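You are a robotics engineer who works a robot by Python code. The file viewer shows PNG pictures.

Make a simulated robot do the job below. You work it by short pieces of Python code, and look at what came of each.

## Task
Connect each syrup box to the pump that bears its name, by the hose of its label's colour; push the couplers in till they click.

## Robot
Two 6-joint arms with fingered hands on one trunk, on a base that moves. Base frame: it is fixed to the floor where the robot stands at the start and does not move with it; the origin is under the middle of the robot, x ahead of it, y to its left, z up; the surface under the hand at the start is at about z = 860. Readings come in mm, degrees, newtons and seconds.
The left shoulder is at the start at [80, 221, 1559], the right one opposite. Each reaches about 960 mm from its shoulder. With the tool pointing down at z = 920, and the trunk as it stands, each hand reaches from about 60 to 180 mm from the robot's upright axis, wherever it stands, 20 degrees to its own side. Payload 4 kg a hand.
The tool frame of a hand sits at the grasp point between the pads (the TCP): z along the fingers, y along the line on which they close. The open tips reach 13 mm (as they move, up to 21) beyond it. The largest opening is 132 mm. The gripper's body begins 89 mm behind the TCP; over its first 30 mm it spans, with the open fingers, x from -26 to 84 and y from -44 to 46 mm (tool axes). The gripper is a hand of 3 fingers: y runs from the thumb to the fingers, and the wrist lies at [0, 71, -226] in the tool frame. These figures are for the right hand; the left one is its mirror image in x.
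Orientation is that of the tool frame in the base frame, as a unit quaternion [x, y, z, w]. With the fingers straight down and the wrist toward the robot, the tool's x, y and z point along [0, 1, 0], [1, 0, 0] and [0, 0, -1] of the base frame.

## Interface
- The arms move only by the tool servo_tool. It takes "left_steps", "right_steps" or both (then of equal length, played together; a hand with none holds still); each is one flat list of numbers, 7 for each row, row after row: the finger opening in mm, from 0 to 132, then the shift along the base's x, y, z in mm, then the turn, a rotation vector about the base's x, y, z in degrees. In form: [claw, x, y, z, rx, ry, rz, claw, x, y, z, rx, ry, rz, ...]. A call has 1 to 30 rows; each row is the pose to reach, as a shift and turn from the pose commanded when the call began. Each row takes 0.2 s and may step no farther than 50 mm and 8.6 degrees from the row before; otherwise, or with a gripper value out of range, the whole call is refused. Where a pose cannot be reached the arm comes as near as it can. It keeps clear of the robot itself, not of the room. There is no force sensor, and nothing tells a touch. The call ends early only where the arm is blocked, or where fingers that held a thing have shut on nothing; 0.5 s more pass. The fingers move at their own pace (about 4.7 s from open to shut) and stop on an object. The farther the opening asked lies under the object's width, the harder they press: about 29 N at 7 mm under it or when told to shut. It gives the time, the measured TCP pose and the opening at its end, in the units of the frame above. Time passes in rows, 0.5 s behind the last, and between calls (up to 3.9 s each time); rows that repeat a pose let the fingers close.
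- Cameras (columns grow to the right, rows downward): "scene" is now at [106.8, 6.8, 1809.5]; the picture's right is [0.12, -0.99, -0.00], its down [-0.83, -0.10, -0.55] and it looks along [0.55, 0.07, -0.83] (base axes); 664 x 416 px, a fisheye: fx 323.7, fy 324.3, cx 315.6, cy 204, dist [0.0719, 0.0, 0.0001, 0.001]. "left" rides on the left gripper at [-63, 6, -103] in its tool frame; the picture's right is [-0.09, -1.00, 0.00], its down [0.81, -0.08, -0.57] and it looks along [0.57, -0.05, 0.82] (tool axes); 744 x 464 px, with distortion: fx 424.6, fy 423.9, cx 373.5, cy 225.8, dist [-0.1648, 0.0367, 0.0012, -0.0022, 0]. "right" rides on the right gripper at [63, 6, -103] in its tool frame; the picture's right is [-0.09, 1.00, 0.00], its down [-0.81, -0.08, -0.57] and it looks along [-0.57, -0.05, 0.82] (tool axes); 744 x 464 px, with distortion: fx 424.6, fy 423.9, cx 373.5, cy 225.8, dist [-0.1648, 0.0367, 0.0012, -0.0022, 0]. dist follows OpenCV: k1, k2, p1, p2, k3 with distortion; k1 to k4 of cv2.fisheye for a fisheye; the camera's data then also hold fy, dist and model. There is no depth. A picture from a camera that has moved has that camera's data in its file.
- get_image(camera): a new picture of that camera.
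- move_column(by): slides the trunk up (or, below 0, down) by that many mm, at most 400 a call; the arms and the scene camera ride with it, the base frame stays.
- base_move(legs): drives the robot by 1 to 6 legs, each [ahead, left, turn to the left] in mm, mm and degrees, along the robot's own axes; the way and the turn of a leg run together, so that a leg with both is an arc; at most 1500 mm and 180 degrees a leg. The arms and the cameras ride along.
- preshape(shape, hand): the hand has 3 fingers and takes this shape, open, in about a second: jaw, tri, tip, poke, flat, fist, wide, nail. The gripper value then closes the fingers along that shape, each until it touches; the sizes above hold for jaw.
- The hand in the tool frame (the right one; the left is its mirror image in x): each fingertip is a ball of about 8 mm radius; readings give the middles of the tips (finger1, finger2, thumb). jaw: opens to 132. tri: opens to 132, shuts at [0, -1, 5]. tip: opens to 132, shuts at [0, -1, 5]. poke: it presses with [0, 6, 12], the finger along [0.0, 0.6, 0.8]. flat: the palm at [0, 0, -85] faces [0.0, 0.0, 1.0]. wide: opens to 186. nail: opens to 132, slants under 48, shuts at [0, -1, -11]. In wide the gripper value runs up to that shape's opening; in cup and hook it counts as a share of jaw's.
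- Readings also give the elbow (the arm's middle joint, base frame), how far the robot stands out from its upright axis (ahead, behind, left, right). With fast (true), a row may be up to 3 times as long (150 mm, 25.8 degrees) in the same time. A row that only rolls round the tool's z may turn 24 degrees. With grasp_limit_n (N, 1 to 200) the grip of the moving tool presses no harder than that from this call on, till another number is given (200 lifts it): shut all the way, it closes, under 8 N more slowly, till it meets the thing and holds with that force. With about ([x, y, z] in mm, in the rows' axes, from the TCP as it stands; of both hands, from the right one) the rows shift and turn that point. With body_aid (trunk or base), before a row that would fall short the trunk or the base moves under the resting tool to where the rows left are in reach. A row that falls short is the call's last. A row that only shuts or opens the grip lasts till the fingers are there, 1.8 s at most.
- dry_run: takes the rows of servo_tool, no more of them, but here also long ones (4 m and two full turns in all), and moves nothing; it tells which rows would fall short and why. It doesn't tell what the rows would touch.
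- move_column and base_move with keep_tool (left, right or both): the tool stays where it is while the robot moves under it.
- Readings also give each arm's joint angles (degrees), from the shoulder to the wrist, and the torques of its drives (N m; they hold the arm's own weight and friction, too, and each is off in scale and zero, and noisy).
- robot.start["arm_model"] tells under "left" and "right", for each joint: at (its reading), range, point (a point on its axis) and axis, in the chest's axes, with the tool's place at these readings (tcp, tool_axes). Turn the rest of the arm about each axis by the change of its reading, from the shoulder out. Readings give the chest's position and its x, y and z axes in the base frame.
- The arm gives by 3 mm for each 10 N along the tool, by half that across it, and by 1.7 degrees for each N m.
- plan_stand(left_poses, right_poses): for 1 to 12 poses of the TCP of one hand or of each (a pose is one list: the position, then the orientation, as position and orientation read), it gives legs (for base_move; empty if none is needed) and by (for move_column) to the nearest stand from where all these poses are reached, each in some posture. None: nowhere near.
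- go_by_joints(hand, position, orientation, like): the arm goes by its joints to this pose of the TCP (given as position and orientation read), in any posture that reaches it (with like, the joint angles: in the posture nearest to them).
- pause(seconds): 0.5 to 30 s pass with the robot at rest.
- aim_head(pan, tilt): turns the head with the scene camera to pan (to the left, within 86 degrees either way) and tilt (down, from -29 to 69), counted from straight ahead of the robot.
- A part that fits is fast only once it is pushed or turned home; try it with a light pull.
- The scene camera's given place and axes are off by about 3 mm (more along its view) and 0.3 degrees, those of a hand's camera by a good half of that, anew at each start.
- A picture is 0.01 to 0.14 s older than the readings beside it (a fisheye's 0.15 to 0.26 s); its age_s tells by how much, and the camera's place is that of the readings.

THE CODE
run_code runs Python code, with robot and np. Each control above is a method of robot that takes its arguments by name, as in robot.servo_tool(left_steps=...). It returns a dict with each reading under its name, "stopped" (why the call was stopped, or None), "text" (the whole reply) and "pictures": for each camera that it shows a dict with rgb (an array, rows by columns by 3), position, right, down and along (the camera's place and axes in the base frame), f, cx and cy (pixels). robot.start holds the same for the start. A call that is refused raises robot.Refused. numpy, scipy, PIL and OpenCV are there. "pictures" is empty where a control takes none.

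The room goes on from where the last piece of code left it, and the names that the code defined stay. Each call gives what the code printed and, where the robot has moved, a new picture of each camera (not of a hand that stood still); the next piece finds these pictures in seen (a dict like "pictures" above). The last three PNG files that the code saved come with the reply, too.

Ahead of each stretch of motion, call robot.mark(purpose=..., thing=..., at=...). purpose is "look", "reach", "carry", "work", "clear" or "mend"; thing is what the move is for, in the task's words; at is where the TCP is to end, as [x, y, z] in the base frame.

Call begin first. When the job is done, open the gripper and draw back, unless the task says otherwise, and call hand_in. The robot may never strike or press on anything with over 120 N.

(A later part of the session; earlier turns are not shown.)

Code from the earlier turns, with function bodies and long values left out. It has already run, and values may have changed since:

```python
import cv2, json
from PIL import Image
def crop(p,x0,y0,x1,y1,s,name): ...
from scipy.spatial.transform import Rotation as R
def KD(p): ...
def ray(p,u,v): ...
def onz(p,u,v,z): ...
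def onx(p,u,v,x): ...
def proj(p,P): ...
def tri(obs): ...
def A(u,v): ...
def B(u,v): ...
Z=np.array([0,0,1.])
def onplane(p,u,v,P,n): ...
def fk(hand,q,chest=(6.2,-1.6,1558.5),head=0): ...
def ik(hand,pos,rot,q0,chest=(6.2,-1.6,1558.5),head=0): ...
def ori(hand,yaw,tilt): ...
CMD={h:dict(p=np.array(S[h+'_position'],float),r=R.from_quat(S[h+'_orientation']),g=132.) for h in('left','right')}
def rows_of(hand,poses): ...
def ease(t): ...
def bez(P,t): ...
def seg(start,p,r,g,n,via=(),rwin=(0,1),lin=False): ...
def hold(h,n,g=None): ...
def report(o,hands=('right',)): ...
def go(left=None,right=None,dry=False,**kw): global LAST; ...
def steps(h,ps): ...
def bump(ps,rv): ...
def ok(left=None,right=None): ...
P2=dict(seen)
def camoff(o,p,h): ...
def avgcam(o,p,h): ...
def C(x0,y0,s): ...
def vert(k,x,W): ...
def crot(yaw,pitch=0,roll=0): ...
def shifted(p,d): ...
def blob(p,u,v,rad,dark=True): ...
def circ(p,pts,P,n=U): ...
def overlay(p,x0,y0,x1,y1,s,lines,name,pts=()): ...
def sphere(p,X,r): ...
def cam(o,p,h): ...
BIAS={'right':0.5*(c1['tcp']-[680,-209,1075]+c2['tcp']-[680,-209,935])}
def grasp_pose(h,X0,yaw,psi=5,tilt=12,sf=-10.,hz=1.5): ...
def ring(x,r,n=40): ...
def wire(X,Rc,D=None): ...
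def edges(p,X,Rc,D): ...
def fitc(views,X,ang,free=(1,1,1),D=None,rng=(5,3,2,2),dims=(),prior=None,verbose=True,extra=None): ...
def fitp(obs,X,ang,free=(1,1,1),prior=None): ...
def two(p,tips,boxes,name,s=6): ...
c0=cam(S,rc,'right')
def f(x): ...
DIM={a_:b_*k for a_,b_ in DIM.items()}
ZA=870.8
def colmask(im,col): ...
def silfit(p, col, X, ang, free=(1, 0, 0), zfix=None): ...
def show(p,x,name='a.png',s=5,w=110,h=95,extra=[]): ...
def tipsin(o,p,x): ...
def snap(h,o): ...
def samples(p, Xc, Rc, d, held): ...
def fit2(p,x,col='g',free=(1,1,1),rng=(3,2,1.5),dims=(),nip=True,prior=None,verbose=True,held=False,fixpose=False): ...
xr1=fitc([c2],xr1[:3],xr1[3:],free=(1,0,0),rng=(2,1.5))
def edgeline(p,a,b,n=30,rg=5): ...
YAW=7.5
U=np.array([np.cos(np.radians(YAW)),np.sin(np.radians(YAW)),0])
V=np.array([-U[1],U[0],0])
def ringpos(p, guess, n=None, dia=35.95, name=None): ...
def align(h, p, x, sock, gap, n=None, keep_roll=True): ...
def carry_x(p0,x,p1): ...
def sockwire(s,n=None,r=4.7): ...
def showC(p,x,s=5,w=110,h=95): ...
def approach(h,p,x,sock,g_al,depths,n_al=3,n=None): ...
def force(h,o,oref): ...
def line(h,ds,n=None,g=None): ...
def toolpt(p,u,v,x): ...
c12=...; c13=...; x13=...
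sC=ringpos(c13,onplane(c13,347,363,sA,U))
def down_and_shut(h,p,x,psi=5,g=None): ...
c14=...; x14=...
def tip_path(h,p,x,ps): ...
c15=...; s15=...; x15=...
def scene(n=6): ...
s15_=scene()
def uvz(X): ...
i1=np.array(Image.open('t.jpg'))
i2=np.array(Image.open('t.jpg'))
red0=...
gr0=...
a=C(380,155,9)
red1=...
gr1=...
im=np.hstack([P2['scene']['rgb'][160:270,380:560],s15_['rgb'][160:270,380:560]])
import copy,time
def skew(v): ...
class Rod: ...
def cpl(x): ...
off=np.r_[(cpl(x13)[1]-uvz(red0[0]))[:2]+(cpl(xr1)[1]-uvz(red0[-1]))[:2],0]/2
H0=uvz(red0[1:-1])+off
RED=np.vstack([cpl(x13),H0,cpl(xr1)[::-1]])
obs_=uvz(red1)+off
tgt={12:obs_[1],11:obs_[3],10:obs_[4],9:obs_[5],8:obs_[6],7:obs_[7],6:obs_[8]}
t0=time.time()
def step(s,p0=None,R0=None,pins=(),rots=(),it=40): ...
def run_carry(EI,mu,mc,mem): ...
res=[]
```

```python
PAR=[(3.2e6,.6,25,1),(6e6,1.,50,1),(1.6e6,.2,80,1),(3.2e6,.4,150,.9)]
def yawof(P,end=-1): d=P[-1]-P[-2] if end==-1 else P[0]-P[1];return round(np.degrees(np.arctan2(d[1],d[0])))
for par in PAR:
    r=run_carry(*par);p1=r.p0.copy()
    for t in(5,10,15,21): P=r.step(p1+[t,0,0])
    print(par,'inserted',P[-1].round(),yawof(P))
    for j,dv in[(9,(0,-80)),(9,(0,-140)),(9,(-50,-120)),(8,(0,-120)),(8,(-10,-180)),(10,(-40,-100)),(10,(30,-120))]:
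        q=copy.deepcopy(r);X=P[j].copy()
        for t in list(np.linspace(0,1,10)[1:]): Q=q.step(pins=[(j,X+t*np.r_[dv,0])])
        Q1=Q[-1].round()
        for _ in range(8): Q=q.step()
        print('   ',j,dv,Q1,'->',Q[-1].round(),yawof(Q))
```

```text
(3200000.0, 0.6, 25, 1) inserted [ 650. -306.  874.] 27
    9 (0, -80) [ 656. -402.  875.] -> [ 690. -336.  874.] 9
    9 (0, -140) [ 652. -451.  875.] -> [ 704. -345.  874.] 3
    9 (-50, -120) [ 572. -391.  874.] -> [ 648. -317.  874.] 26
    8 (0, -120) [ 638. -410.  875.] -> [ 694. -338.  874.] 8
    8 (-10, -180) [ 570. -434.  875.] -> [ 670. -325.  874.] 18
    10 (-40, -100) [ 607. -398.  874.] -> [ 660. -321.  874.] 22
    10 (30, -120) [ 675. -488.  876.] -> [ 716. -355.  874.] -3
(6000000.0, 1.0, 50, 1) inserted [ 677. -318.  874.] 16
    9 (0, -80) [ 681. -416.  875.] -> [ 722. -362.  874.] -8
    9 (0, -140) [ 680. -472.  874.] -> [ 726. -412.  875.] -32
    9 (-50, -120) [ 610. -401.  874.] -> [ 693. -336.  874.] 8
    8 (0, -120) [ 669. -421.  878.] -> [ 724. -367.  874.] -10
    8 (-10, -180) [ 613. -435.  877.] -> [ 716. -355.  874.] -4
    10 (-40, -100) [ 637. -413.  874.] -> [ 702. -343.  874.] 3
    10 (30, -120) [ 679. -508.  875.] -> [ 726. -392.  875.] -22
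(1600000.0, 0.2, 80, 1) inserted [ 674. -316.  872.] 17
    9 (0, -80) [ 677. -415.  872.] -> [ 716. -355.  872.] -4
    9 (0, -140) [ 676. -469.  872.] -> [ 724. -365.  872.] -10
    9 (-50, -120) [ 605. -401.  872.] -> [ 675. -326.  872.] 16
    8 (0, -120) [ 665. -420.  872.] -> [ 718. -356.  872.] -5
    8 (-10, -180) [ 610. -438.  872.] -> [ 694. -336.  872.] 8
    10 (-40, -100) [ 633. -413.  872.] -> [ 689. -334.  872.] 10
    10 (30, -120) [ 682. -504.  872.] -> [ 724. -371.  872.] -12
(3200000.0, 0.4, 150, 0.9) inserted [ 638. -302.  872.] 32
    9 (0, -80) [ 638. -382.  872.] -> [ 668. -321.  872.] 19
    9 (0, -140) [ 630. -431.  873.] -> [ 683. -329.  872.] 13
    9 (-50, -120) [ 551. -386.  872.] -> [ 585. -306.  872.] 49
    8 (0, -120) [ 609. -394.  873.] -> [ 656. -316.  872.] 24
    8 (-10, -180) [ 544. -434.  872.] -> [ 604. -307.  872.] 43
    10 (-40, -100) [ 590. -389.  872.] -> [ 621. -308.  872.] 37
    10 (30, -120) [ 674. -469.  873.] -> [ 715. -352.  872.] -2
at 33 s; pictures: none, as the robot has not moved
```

```python
def moments(r):
    phi=(r.R[1:]*r.R[:-1].inv()).as_rotvec();return (r.k[0]*phi[0]/1e3).round(),(-r.k[-1]*phi[-1]/1e3).round()
def flip(r):
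    q=copy.deepcopy(r);P=r.nodes()[0];q.e0=-r.e0[::-1];q.R=r.R[::-1];q.p0=P[-1].copy();q.k=r.k[::-1].copy();q.w=r.w[::-1].copy();q.Nn=r.Nn[::-1].copy();return q
def Ryaw(r,yaw):
    d=-r.e0[0];return R.from_euler('z',yaw-np.degrees(np.arctan2(d[1],d[0])),degrees=True)
def drive(r,pts,yaw0,yaw1,n=14,tr=None):
    p0=r.p0.copy()
    for t in list(np.linspace(0,1,n+1)[1:])+[1]:
        P=r.step(bez([p0,*pts],t),Ryaw(r,yaw0+(yaw1-yaw0)*t))
        if tr is not None: tr.append(P)
    return P
def draw(Ps,name,extra=()):
    im=np.full((700,1500,3),255,np.uint8)
    f1=lambda P:np.stack([-P[:,1]-200,780-P[:,0]],1)*1.1;f2=lambda P:np.stack([-P[:,1]-200,1480-P[:,2]],1)*1.1;f3=lambda P:np.stack([P[:,0]+300,1480-P[:,2]],1)*1.1
    tb=np.array([[440,-200,861],[440,-750,861],[740,-750,861],[740,-200,861],[740,-200,1115.]])
    socks=np.array([[740,-332,906],[740,-492,906],[740,-652,906],[740,-392,1055],[740,-492,1055],[740,-592,1055.]])
    for f in(f1,f2,f3):
        cv2.polylines(im,[f(tb).astype(np.int32)],False,(0,0,0),1)
        for s_ in f(socks): cv2.circle(im,tuple(int(t) for t in s_),6,(0,0,0),1)
        for P,col in Ps:
            Q=f(np.array(P)).astype(np.int32);cv2.polylines(im,[Q],False,col,2,cv2.LINE_AA);cv2.polylines(im,[Q[:2],Q[-2:]],False,col,8,cv2.LINE_AA)
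    Image.fromarray(im[:,:1200]).save(name)
GREEN=np.array([[740,-332,906],[700,-332,906],[630,-322,895],[545,-323,868],[528,-334,865],[488,-421,865],[462,-540,865],[456,-590,865],[466,-634,865],[485,-686,865],[535,-714,865],[588,-711,865],[647,-721,870],[687,-726,870.]])
Ps=[(GREEN,(0,160,0))]
for par in PAR[:3]:
    r=run_carry(*par);print(par,'now',moments(r)[0])
    q=copy.deepcopy(r);drive(q,[[740,-492,906]],0,0,4);q=flip(q);y=yawof(q.nodes()[0],0);Pn=q.nodes()[0];Rn=q.R[-1];p0=q.p0.copy();R0=q.R[0]
    for t in np.linspace(0,1,20): P=q.step(bez([p0,[690,-392,1055],[740,-392,1055]],t),R.from_euler('z',-y*t,degrees=True)*R0,pins=[(q.n,Pn[-1])],rots=[(q.n-1,Rn)])
    print(' natural',moments(q));Ps.append((P,(0,0,255)))
    P=drive(r,[[690,-520,906],[670,-600,900],[670,-600,871]],0,25);print(' set down',P[-1].round(),yawof(P));Ps.append((P,(255,180,180)))
    q=flip(r);y=yawof(P);P=drive(q,[q.p0+[0,0,35],[705,-492,906],[718,-492,906]],y,0);P=drive(q,[[740,-492,906]],0,0,4);print(' r2',P[-1].round(),yawof(P));Ps.append((P,(255,100,100)))
    q=flip(q);y=yawof(q.nodes()[0],0);Pn=q.nodes()[0];Rn=q.R[-1];p0=q.p0.copy();R0=q.R[0]
    for t in list(np.linspace(0,1,20))+[1,1]: P=q.step(bez([p0,p0+[-30,0,170],[680,-392,1070],[740,-392,1055]],t),R.from_euler('z',-y*t,degrees=True)*R0,pins=[(q.n,Pn[-1])],rots=[(q.n-1,Rn)])
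    print(' swapped',moments(q));Ps.append((P,(200,0,0)))
draw(Ps,'a.png')
```

```text
(3200000.0, 0.6, 25, 1) now [ -5. -12.  19.]
 natural (array([ 19., -23.,  -9.]), array([17.,  4.,  6.]))
 set down [ 668. -460.  873.] 2
 r2 [ 678. -667.  875.] -16
 swapped (array([-43., -14.,  31.]), array([-35.,   3., -40.]))
(6000000.0, 1.0, 50, 1) now [-10. -14.  28.]
 natural (array([ 38., -35., -16.]), array([34., 15., 13.]))
 set down [ 664. -457.  873.] 5
 r2 [ 692. -656.  875.] -10
 swapped (array([-82., -23.,  63.]), array([-63.,  10., -70.]))
(1600000.0, 0.2, 80, 1) now [-2. -9.  8.]
 natural (array([  9., -16.,  -5.]), array([ 8., -2.,  2.]))
 set down [ 663. -457.  872.] 5
 r2 [ 693. -657.  873.] -9
 swapped (array([-21., -10.,  13.]), array([-18.,   0., -22.]))
at 33 s; pictures: a.png
```

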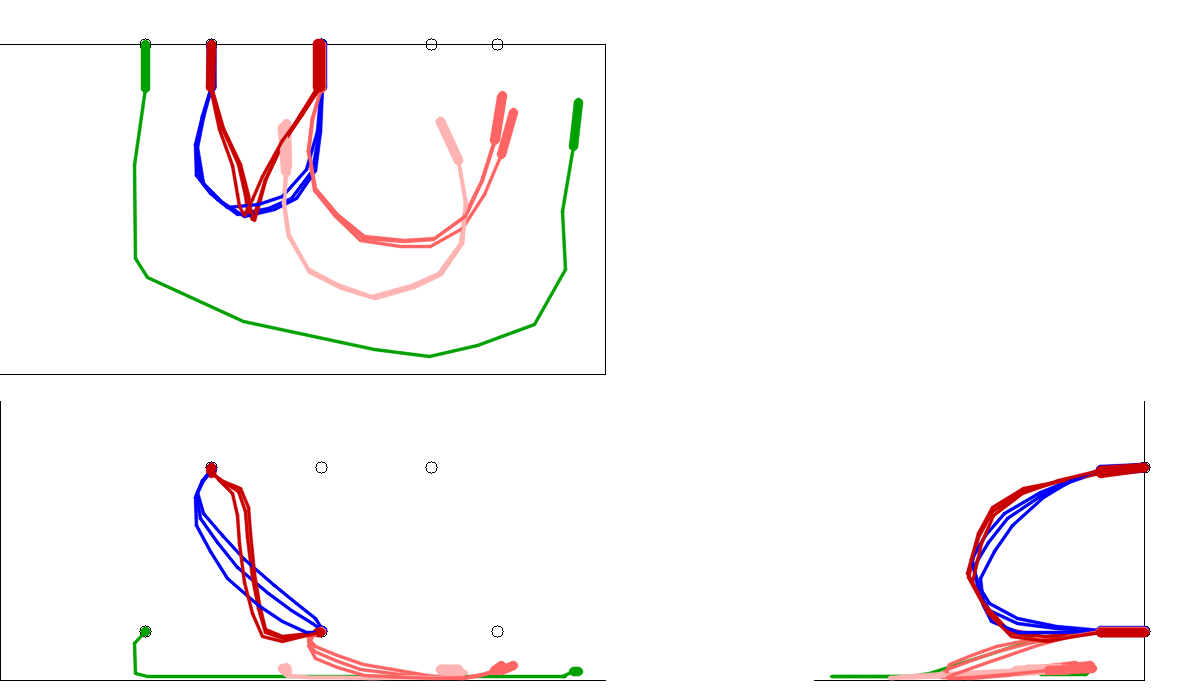

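```python
def W(u,v,z): return u*U+v*V+z*Z
def dirn(yawrel): return crot(YAW+yawrel).apply([1,0,0])
n_=dirn(25);tp,tr_=align('right',c15,x15,W(665,-608,871.6)+DIM['nl']*n_,0,n=n_)
tr_=R.from_euler('z',25,degrees=True)*CMD['right']['r'];print(tp)
p0=CMD['right']['p']
Rp=seg(CMD['right'],tp,tr_,0,12,via=[p0-25*U-20*V,tp+[0,0,30]+8*V],rwin=(.1,.9))
T=tip_path('right',c15,x15,Rp);print(uvz(T))
if ok(None,Rp):
    robot.mark(purpose='mend',thing='red hose, drawn out from under the green hose',at=(tp+BIAS['right']).tolist())
    O16=go(None,Rp);c16=snap('right',O16);s16=scene();crop(s16,390,150,560,270,7,'a.png')
```

```text
tip-socket uvz [96.03 75.24 32.78] turn [-0.56  0.88 24.81]
[ 722.58 -531.03  875.73]
[[ 731.98 -494.61  905.55]
 [ 727.1  -499.79  905.46]
 [ 720.87 -508.03  905.17]
 [ 713.75 -519.72  904.46]
 [ 706.29 -534.25  903.08]
 [ 699.05 -550.23  900.77]
 [ 692.58 -565.81  897.39]
 [ 687.31 -579.22  892.94]
 [ 683.49 -589.24  887.68]
 [ 681.13 -595.54  882.15]
 [ 680.09 -598.82  877.12]
 [ 679.96 -600.29  873.48]]
R (np.float64(19.520899224035396), np.float64(3.413786711516209))
t 36.0 stopped None chest [5.1, -1.5, 1418.5] base [-1.9, -0.0, 0.0]
right pos [720.7, -529.1, 876.6] err uvz [-1.61  2.16  0.87] rot err [0.2  0.29 0.14] grip 14.9
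   tips [[12.4, 15.9, 5.4], [-11.9, 17.6, 5.8], [-0.1, -13.1, 3.0]] 
   q [26.1, 46.4, 0.0, 35.8, -11.3, -42.9, -150.3] tau [1.4, 20.95, -0.19, 8.0, -0.06, 0.63, 0.15]
at 36 s; pictures: scene, right, a.png
```

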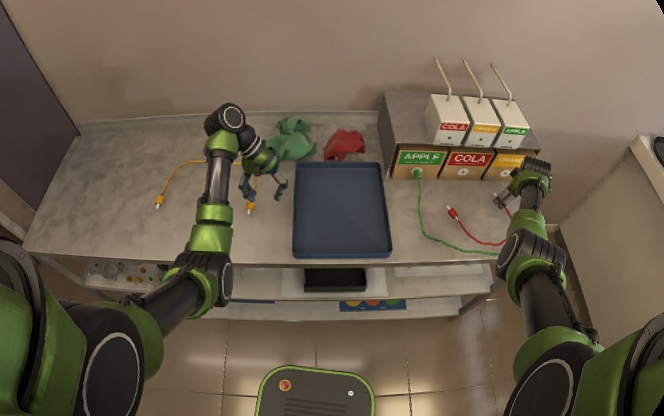

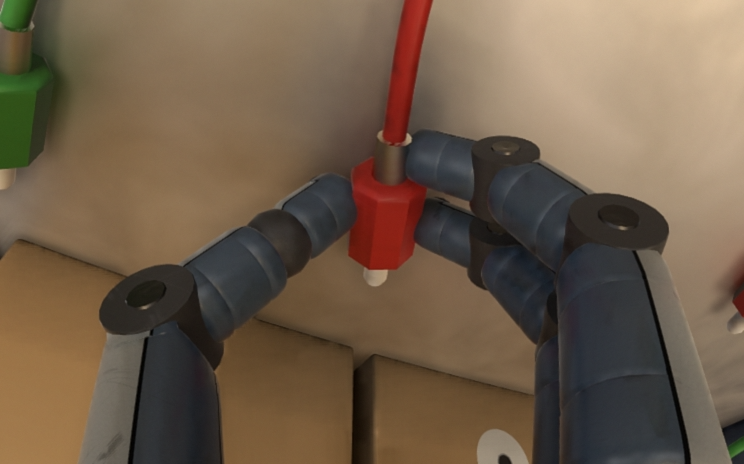

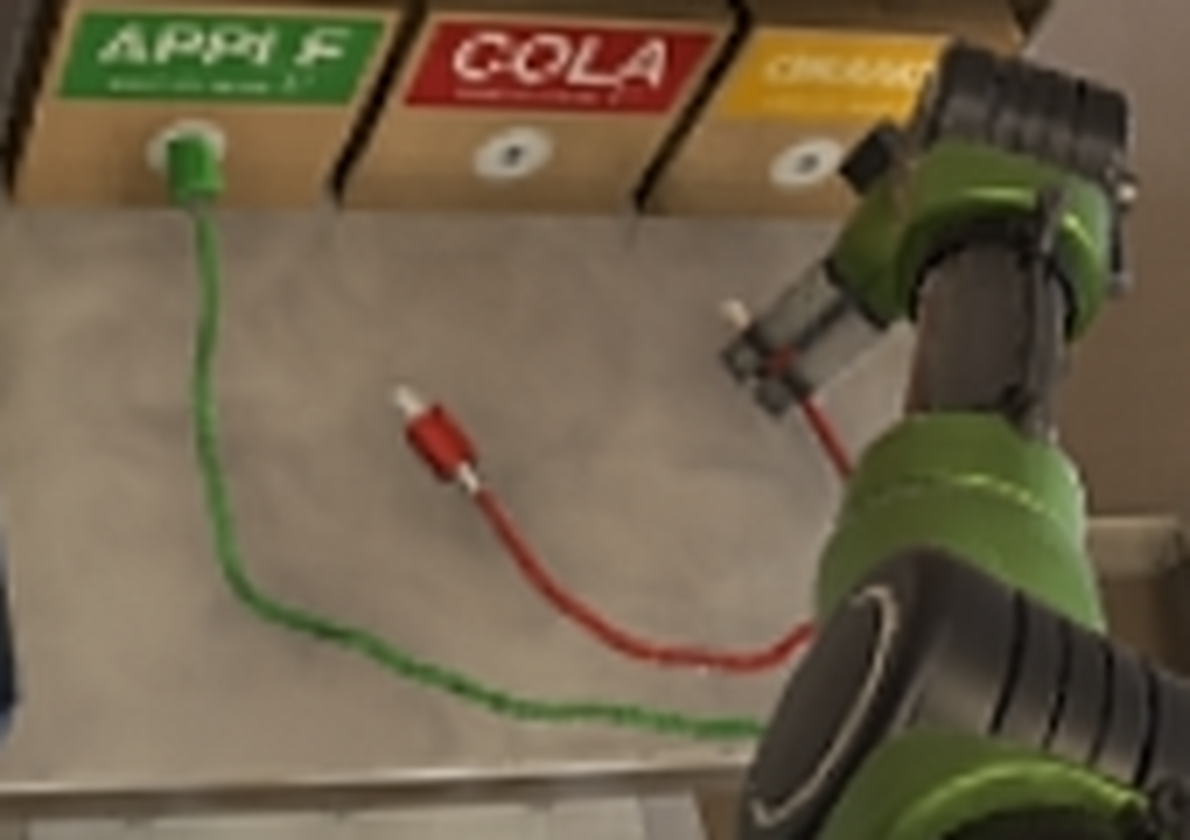

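```python
a=C(390,150,7)
red2=uvz([onz(s16,*a(*uv),868) for uv in[(400,388),(420,418),(478,490),(520,555),(560,600),(640,655),(700,660),(765,660),(810,630)]])+off;print(red2.round())
x16=fit2(c16,carry_x(c15,x15,c16),'r',held=True);print(uvz(x16[:3]))
def polyd(P,Q):
    t=np.linspace(0,1,12)[:,None,None];D=(P[:-1]*(1-t)+P[1:]*t).reshape(-1,3)[:,:2]
    return np.linalg.norm(D[None]-Q[:,None,:2],axis=2).min(1)
def run2(par):
    r=run_carry(*par);P=r.nodes()[0];e1=np.r_[polyd(P,obs_[3:]),np.linalg.norm((P[-1]-obs_[1])[:2])*1.5]
    Q=drive(r,[r.p0+[-25,-20,0],[665,-600,901],[664,-607,872]],0,25);e2=np.r_[polyd(Q,red2[2:]),np.linalg.norm((Q[-1]-red2[1])[:2])*1.5]
    return r,np.sqrt((e1**2).mean()),np.sqrt((e2**2).mean()),P[-1].round(),Q[-1].round()
rng_=np.random.default_rng(0);res=[];t0=time.time()
while time.time()-t0<45:
    if len(res)<70: par=(10**rng_.uniform(5.6,6.9),10**rng_.uniform(-.9,0),10**rng_.uniform(1.3,2.6),rng_.uniform(.3,1))
    else:
        b=sorted(res,key=lambda x:x[0])[rng_.integers(4)][1];par=(b[0]*np.exp(rng_.normal()*.2),b[1]*np.exp(rng_.normal()*.2),b[2]*np.exp(rng_.normal()*.3),min(1,b[3]+rng_.normal()*.05))
    r,e1,e2,p1,p2=run2(par);res.append((e1+e2+.3*r.drift,par,e1,e2,r.drift,p1,p2))
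res.sort(key=lambda x:x[0])
for x in res[:8]: print(round(x[0],1),np.array(x[1]),*np.round(x[2:5],1),x[5],x[6])
```

```text
[[ 636. -421.  868.]
 [ 621. -427.  868.]
 [ 583. -445.  868.]
 [ 551. -457.  868.]
 [ 528. -470.  868.]
 [ 501. -501.  868.]
 [ 497. -529.  868.]
 [ 495. -561.  868.]
 [ 508. -589.  868.]]
fit [ 737.96 -515.6   871.99   32.19    0.17   -4.65] rms 0.18 n 154 sd [0.23 0.19 0.25 0.11 0.12 0.26]
[ 664.35 -607.51  871.99]
11.9 [1209555.31       0.08     319.43       0.88] 8.4 3.3 0.6 [ 645. -312.  871.] [ 620. -422.  871.]
12.0 [1427487.51       0.09     224.71       0.88] 9.0 2.8 0.5 [ 642. -303.  871.] [ 622. -431.  871.]
13.7 [1540188.14       0.08     375.77       0.86] 8.4 5.1 0.8 [ 643. -303.  871.] [ 614. -424.  871.]
14.7 [1497606.66       0.08     251.11       0.87] 11.0 3.5 0.6 [ 640. -298.  871.] [ 617. -430.  871.]
16.4 [1345959.96       0.13     185.22       0.9 ] 12.3 4.0 0.4 [ 638. -313.  871.] [ 626. -426.  871.]
17.9 [1715796.43       0.07     317.37       0.87] 11.6 6.0 1.0 [ 641. -294.  871.] [ 612. -430.  871.]
18.8 [1373623.62       0.1      136.31       0.92] 4.5 14.2 0.3 [ 650. -305.  871.] [ 634. -446.  871.]
19.4 [2085878.55       0.08     572.06       0.85] 8.8 10.2 1.3 [ 642. -302.  871.] [ 607. -418.  871.]
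at 36 s; pictures: none, as the robot has not moved
```

```python
PAR=[x[1] for x in res[:2]]+[res[4][1],res[6][1]]
Ps=[(GREEN,(0,160,0))]
for par in PAR:
    r=run2(par)[0];P=r.nodes()[0];y=yawof(P);print(np.array(par),y)
    q=flip(r);tr=[];P=drive(q,[q.p0+[0,0,35],[705,-492,906],[718,-492,906]],y,0,tr=tr);P=drive(q,[[740,-492,906]],0,0,4);print(' box direct: r2',P[-1].round(),yawof(P),'min v',min(t[:,1].min() for t in tr).round());Ps.append((P,(255,100,100)))
    q=flip(r);P=drive(q,[q.p0+[0,0,35],[640,-515,906],[670,-515,906]],y,0);P=drive(q,[[718,-492,906]],0,0,6);P=drive(q,[[740,-492,906]],0,0,4);print(' box from right: r2',P[-1].round(),yawof(P))
    q=flip(r);P=drive(q,[q.p0+[0,0,35],[700,-440,906]],y,0);P=drive(q,[[718,-492,906]],0,0,6);P=drive(q,[[740,-492,906]],0,0,4);print(' box from left: r2',P[-1].round(),yawof(P))
    q=flip(r);P=drive(q,[q.p0+[0,0,35],[715,-492,906]],y,y);P=drive(q,[[718,-492,906]],y,0,6);P=drive(q,[[740,-492,906]],0,0,4);print(' box late turn: r2',P[-1].round(),yawof(P))
    q=flip(r);P=drive(q,[q.p0+[0,0,100],[690,-392,1055],[718,-392,1055]],y,0);P=drive(q,[[740,-392,1055]],0,0,4);print(' pump: r2',P[-2:].round(),yawof(P));Ps.append((P,(0,0,255)))
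draw(Ps,'a.png')
a=C(0,0,1)
x=silfit(c16,'g',W(687,-724,ZA),[5,0,0],zfix=ZA);xg2=fit2(c16,x,'g',free=(1,0,0),prior=lambda x:(x[2]-ZA)*3);print(uvz(xg2[:3]));show(c16,xg2,'b.png')
```

```text
[1209555.31       0.08     319.43       0.88] 27
 box direct: r2 [ 688. -668.  871.] -14 min v -657.0
 box from right: r2 [ 684. -671.  871.] -16
 box from left: r2 [ 681. -669.  871.] -16
 box late turn: r2 [ 723. -684.  871.] -11
 pump: r2 [[ 636. -555.  870.]
 [ 651. -592.  871.]] -68
[1427487.51       0.09     224.71       0.88] 24
 box direct: r2 [ 688. -675.  871.] -16 min v -664.0
 box from right: r2 [ 682. -680.  871.] -19
 box from left: r2 [ 683. -676.  871.] -18
 box late turn: r2 [ 723. -689.  871.] -13
 pump: r2 [[ 638. -549.  870.]
 [ 656. -585.  871.]] -63
[1345959.96       0.13     185.22       0.9 ] 24
 box direct: r2 [ 683. -670.  871.] -16 min v -659.0
 box from right: r2 [ 681. -675.  871.] -18
 box from left: r2 [ 678. -669.  871.] -17
 box late turn: r2 [ 719. -691.  871.] -14
 pump: r2 [[ 636. -552.  870.]
 [ 653. -588.  871.]] -66
[1373623.62       0.1      136.31       0.92] 16
 box direct: r2 [ 688. -677.  872.] -17 min v -665.0
 box from right: r2 [ 680. -684.  872.] -20
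 box from left: r2 [ 687. -675.  872.] -16
 box late turn: r2 [ 713. -687.  872.] -14
 pump: r2 [[ 646. -542.  870.]
 [ 666. -577.  872.]] -60
fit [ 777.13 -631.27  870.8     3.18   -0.      0.  ] rms 0.29 n 37 sd [0.74 0.07 0.1  0.18 0.01 0.01]
[ 688.08 -727.3   870.8 ]
at 36 s; pictures: a.png, b.png
```

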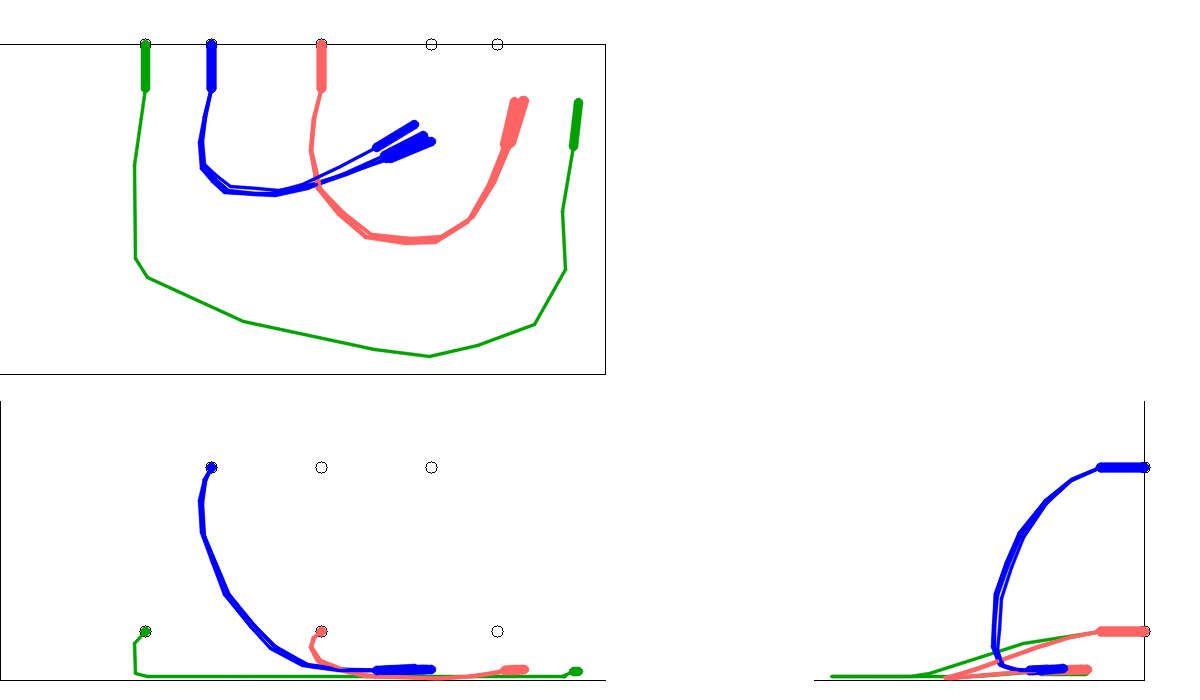

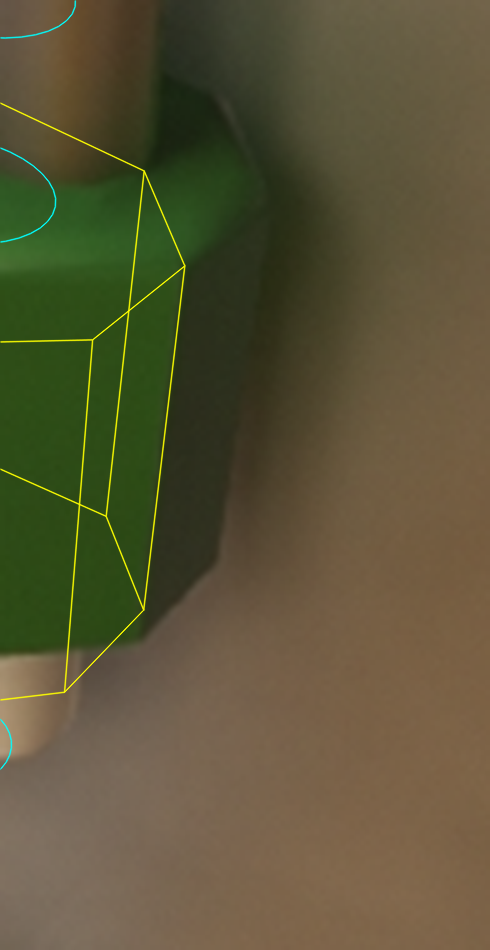

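```python
def pregrasp(h,X,yaw,up=24,back=9):
    gp,gr=grasp_pose(h,X,yaw,psi=5,tilt=8,sf=-11,hz=0.)
    return gp,gp-back*crot(yaw).apply([1,0,0])+[0,0,up]-BIAS[h],gr
gp,pre,gr=pregrasp('right',W(621,-427,ZA),32)
c=CMD['right'];p0=c['p']
Rp=[(p0,c['r'],34)]*2+[(p0+[0,0,8],c['r'],34),(p0+[0,0,24],c['r'],34)]
Rp2=seg(Rp[-1],pre,gr,34,9,via=[p0+[0,0,45]+30*V,pre+[0,0,20]-20*V])
if ok(None,Rp+Rp2):
    robot.mark(purpose='clear',thing='red hose coupler',at=(p0+[0,0,24]).tolist())
    go(None,Rp)
    robot.mark(purpose='reach',thing='other red hose coupler',at=gp.tolist())
    O17=go(None,Rp2);c17=snap('right',O17)
    x=silfit(c17,'r',W(621,-427,ZA),[32,0,0],zfix=ZA);x17=fit2(c17,x,'r',free=(1,1,1));show(c17,x17)
```

```text
in coupler frame: front [-11.    18.46   0.68] thumb [-19.84 -18.46   0.  ] rear [-34.68  16.38  -2.66]
R (np.float64(35.78098744549247), np.float64(0.8175968892906069))
t 38.2 stopped None chest [4.9, -1.4, 1418.5] base [-1.9, -0.0, 0.0]
right pos [720.0, -529.7, 900.6] err uvz [-2.39  1.66  0.87] rot err [0.2  0.29 0.14] grip 33.8
   tips [[11.6, 24.8, 4.8], [-12.3, 25.4, 4.9], [0.3, -25.6, 4.9]] 
   q [26.1, 44.9, 0.0, 42.7, -10.3, -48.1, -151.7] tau [1.25, 20.6, -0.13, 8.8, 0.12, 0.4, 0.08]
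t 40.5 stopped None chest [4.6, -0.7, 1418.5] base [-1.9, -0.0, 0.0]
right pos [644.3, -359.6, 899.7] err uvz [-2.09  0.76  3.24] rot err [ 0.01 -0.1   0.05] grip 33.8
   tips [[11.6, 24.8, 4.8], [-12.3, 25.4, 4.9], [0.3, -25.6, 4.9]] 
   q [11.5, 19.8, 0.0, 84.2, -21.7, -69.1, -134.1] tau [0.85, 13.93, 0.24, 8.88, -0.1, 0.32, 0.18]
fit [ 668.31 -344.25  870.07   32.27    0.02    0.13] rms 0.08 n 164 sd [0.14 0.09 0.17 0.08 0.12 0.31]
at 41 s; pictures: scene, right, a.png
```

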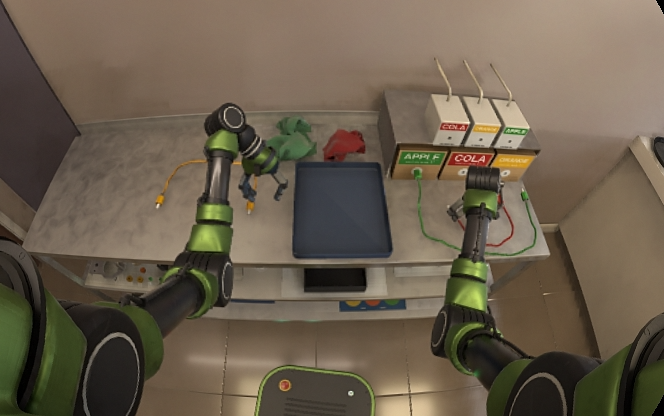

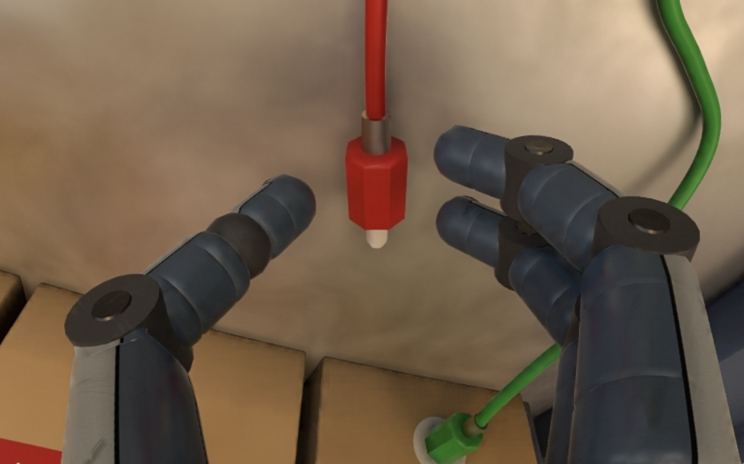

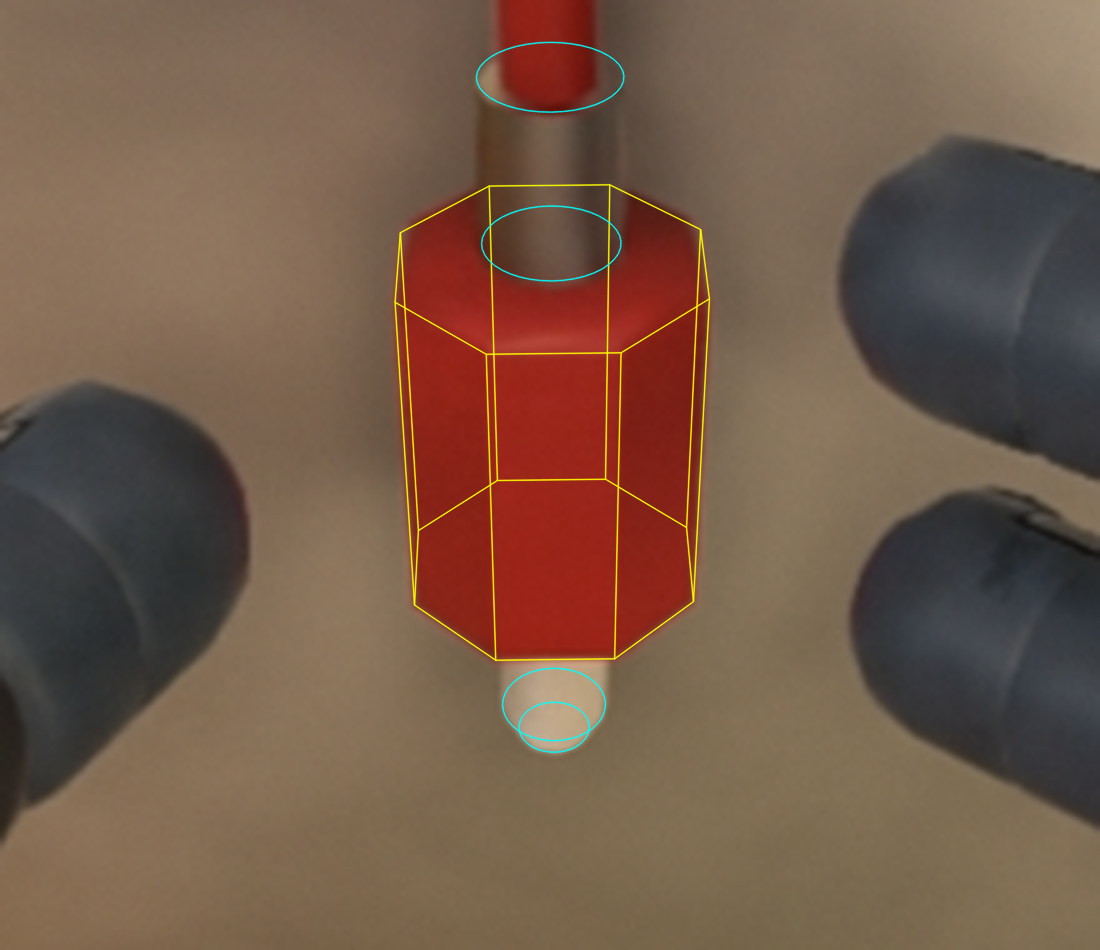

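```python
def inhand(p,x):
    t=p['rot'].inv().apply(x[:3]-p['tcp']);ax=p['rot'].inv().apply(crot(*x[3:6]).apply([1,0,0]));return t,np.degrees(np.arcsin(ax[1:]))
gp,Rp=down_and_shut('right',c17,x17)
assert ok(None,Rp)
O18=go(None,Rp);c18=snap('right',O18)
x18=fit2(c18,carry_x(c14,x14,c18),'r',held=True,rng=(4,3,2,1.5));tipsin(O18,c18,x18);show(c18,x18,'b.png')
print(inhand(c14,x14),inhand(c18,x18))
assert np.abs(inhand(c14,x14)[0]-inhand(c18,x18)[0]).max()<2.5
tp,tr_=align('right',c18,x18,0.5*(sC+s15),5);tp=tp+(c18['tcp']-CMD['right']['p']-BIAS['right'])+[0,0,.7]
Rp=seg(CMD['right'],tp,tr_,0,11,via=[CMD['right']['p']+[0,0,35],tp-14*U],rwin=(.0,.8))
T=tip_path('right',c18,x18,Rp);assert ok(None,Rp) and (T@U).max()<737
robot.mark(purpose='carry',thing='red hose coupler to the COLA box',at=(tp+BIAS['right']).tolist())
O19=go(None,Rp);c19=snap('right',O19)
x19=fit2(c19,carry_x(c18,x18,c19),'r',held=True);s19=ringpos(c19,sC);align('right',c19,x19,s19,0);tipsin(O19,c19,x19);show(c19,x19,extra=sockwire(s19));print(inhand(c19,x19))
```

```text
in coupler frame: front [-10.7   18.46   0.48] thumb [-19.54 -18.46  -0.2 ] rear [-34.38  16.38  -2.86]
R (np.float64(6.600470140618196), np.float64(0.07007351832490288))
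t 43.4 stopped None chest [3.6, -0.2, 1419.1] base [-1.9, -0.0, 0.0]
right pos [649.8, -354.8, 874.8] err uvz [-1.26  2.5   2.83] rot err [0.18 0.07 0.05] grip 14.7
   tips [[12.0, 15.1, 4.2], [-11.8, 15.6, 6.5], [0.6, -12.3, 3.4]] 
   q [11.0, 20.2, 0.0, 79.6, -22.3, -65.6, -132.4] tau [1.36, 13.23, -0.02, 7.31, -0.22, 0.34, 0.13]
fit [ 667.78 -343.65  870.37   26.63   -0.23   -4.16] rms 0.15 n 151 sd [0.22 0.15 0.22 0.09 0.11 0.24]
  tip [-34.99  10.77  -1.24]
  tip [-11.61  15.69  -0.09]
  tip [-18.94 -14.09   1.12]
(array([-20.74,  -1.03,   7.21]), array([-9.82,  7.7 ])) (array([-20.23,  -1.97,   7.59]), array([-10.69,   8.11]))
tip-socket uvz [-106.16   70.02  -35.35] turn [  0.03  -0.23 -19.13]
R (np.float64(19.594049629779224), np.float64(2.870518925158021))
t 46.0 stopped None chest [5.5, -0.9, 1418.5] base [-1.9, -0.0, 0.0]
right pos [753.0, -399.0, 909.9] err uvz [-2.96  1.86  1.24] rot err [-0.13  0.31  0.2 ] grip 14.7
   tips [[12.0, 15.1, 4.2], [-11.8, 15.6, 6.5], [0.6, -12.3, 3.4]] 
   q [11.0, 44.0, 0.0, 45.8, -34.0, -65.6, -108.7] tau [1.08, 20.4, 0.14, 8.04, -0.28, 0.31, 0.26]
fit [ 775.25 -393.68  905.42    7.5     0.48   -5.15] rms 0.22 n 141 sd [0.32 0.08 0.26 0.13 0.25 0.28]
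ring [ 796.42 -391.68  906.3 ] uv 738.48 -492.28 n 96 rms 0.11
tip-socket uvz [-4.15  0.78 -0.73] turn [-0.06  0.48  0.  ]
  tip [-35.89  10.47  -1.2 ]
  tip [-12.51  15.46  -0.41]
  tip [-19.74 -14.33   1.08]
(array([-21.16,  -1.93,   7.31]), array([-10.83,   7.28]))
at 46 s; pictures: scene, right, b.png, a.png
```

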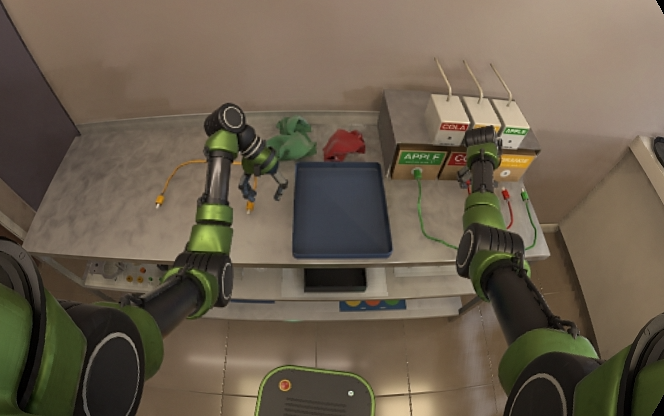

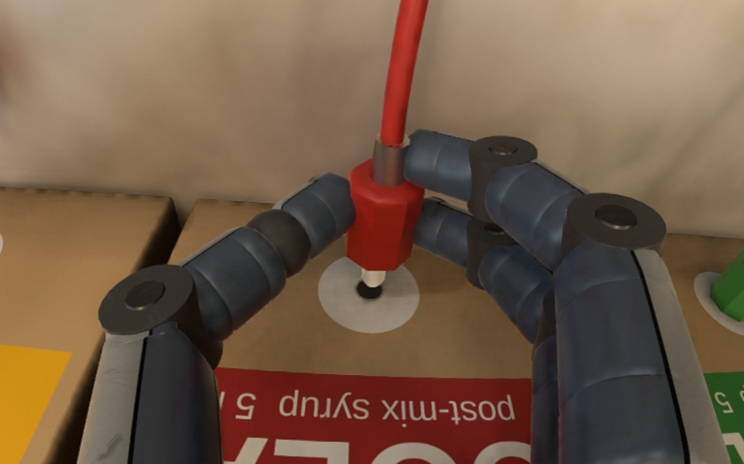

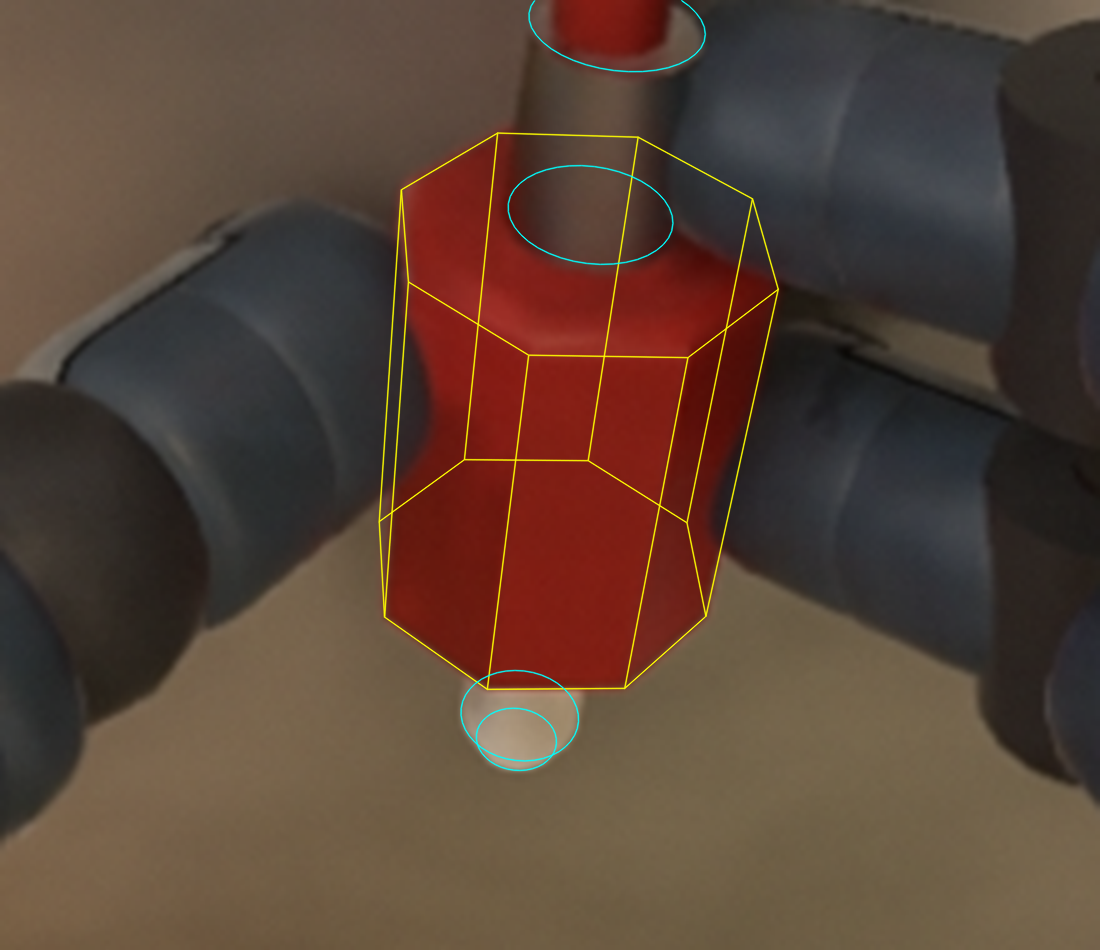

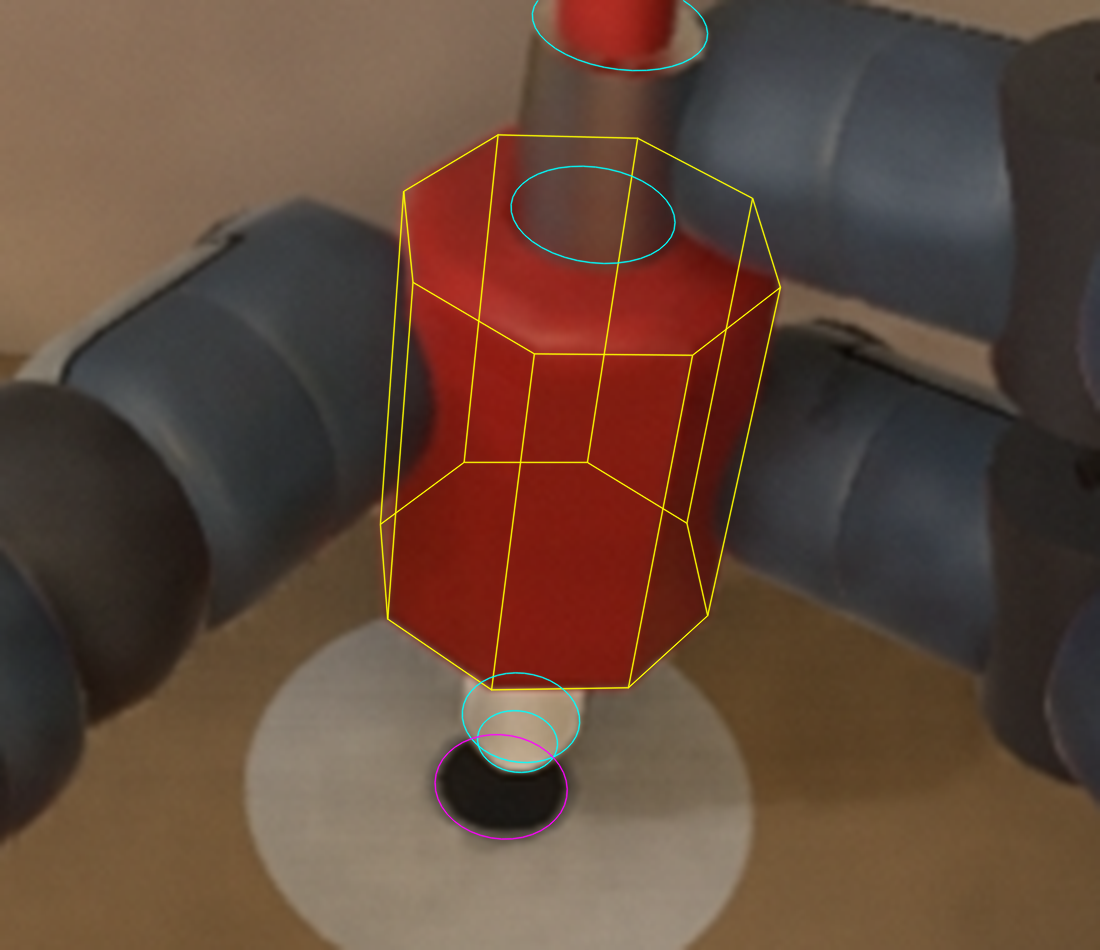

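```python
def nopitch(x,keep=.3):
    x=x.copy();tip=x[:3]+crot(*x[3:6]).apply([DIM['nl'],0,0]);x[4]*=keep;x[:3]=tip-crot(*x[3:6]).apply([DIM['nl'],0,0]);return x
def G(h,ps,**k): return go(ps,None,**k) if h=='left' else go(None,ps,**k)
def state(h,o,oref,p0,x0,s0,col,sockfn,name):
    p=snap(h,o);F=force(h,o,oref);x=fit2(p,carry_x(p0,x0,p),col,held=True,nip=False,free=(1,0,1));s=sockfn(p,s0);align(h,p,x,s,0);show(p,x,name,extra=sockwire(s))
    return p,x,(x[:3]-s)@U+DIM['nl'],F@U
Rp=approach('right',c19,nopitch(x19),s19-[0,0,.2],2.,[1,4.5,8],n_al=2)
robot.mark(purpose='work',thing='red hose coupler into the COLA box',at=(Rp[-1][0]+9*U+BIAS['right']).tolist())
o=G('right',Rp);p,x,d,F=state('right',o,O19,c19,x19,s19,'r',ringpos,'a.png');print('DEPTH',d,F)
assert d>3 and F<9
o=G('right',line('right',[4,8,12,15,17.5,19,19]));p,x,d,F=state('right',o,O19,p,x,s19,'r',ringpos,'b.png');print('DEPTH',d,F)
assert d>16
o=G('right',line('right',[-4.5,-9,-12.5,-12.5]));p,x,d,F=state('right',o,O19,p,x,s19,'r',ringpos,'c.png');print('DEPTH',d,F)
```

```text
tip-socket uvz [-4.15  0.78 -0.53] turn [-0.02  0.14  0.  ]
t 47.7 stopped None chest [4.5, 0.3, 1418.7] base [-2.0, -0.0, 0.0]
right pos [764.7, -398.3, 910.6] err uvz [-3.42  1.8   1.31] rot err [-0.12  0.28 -0.03] grip 14.7
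   tips [[12.0, 15.1, 4.2], [-11.8, 15.6, 6.5], [0.6, -12.3, 3.4]] 
   q [10.7, 47.5, 0.0, 39.3, -34.9, -63.5, -106.7] tau [-0.07, 22.97, -0.05, 9.12, -0.19, 1.32, 0.72]
force by hand uvz [ 4.74 -0.79 -0.04]
fit [ 786.55 -392.79  905.75    7.63    0.37   -5.56] rms 0.19 n 131 sd [0.25 0.08 0.23 0.19 0.01 0.3 ]
ring [ 797.23 -391.56  906.16] uv 739.3 -492.27 n 86 rms 0.15
tip-socket uvz [ 6.35  0.21 -0.3 ] turn [-0.05  0.36 -0.13]
DEPTH 6.3475666247625835 4.737705806795101
t 49.4 stopped None chest [-0.9, -0.3, 1419.1] base [-2.2, -0.0, 0.0]
right pos [776.7, -397.3, 908.3] err uvz [-10.4    1.22  -0.99] rot err [-0.12  0.98  0.1 ] grip 14.9
   tips [[12.2, 16.3, 5.5], [-12.4, 16.9, 5.8], [-0.7, -12.2, 1.9]] 
   q [10.3, 56.9, 0.0, 20.3, -38.2, -56.7, -100.4] tau [-3.21, 29.62, 0.24, 14.19, 0.43, 5.87, 3.09]
force by hand uvz [28.1  -5.24 -7.85]
fit [ 796.41 -391.81  906.03    8.74   -0.32   -5.82] rms 0.32 n 82 sd [0.24 0.07 0.23 0.22 0.01 0.51]
ring [ 797.2  -391.71  905.62] uv 739.25 -492.41 n 52 rms 0.08
tip-socket uvz [16.3   0.37  0.31] turn [ 0.04 -0.32 -1.24]
DEPTH 16.305015433275333 28.09621069953075
t 50.4 stopped None chest [7.5, -1.7, 1418.9] base [-1.5, -0.0, 0.1]
right pos [776.5, -396.9, 909.9] err uvz [1.96 1.65 0.61] rot err [-0.1   0.05  0.19] grip 14.7
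   tips [[12.2, 16.3, 5.5], [-12.4, 16.9, 5.8], [-0.7, -12.2, 1.9]] 
   q [10.5, 50.4, 0.0, 33.8, -35.8, -61.3, -104.6] tau [0.9, 20.55, 0.01, 8.16, -0.16, -0.26, -0.11]
force by hand uvz [-3.41  2.03  2.98]
fit [ 797.81 -391.43  905.69    7.09    0.59   -7.89] rms 0.14 n 123 sd [0.23 0.07 0.21 0.2  0.01 0.3 ]
ring [ 797.17 -391.68  906.22] uv 739.22 -492.38 n 53 rms 0.28
tip-socket uvz [17.77  0.04 -0.35] turn [-0.08  0.59  0.41]
DEPTH 17.76917897874893 -3.41340820826253
at 50 s; pictures: scene, right, a.png, b.png, c.png
```

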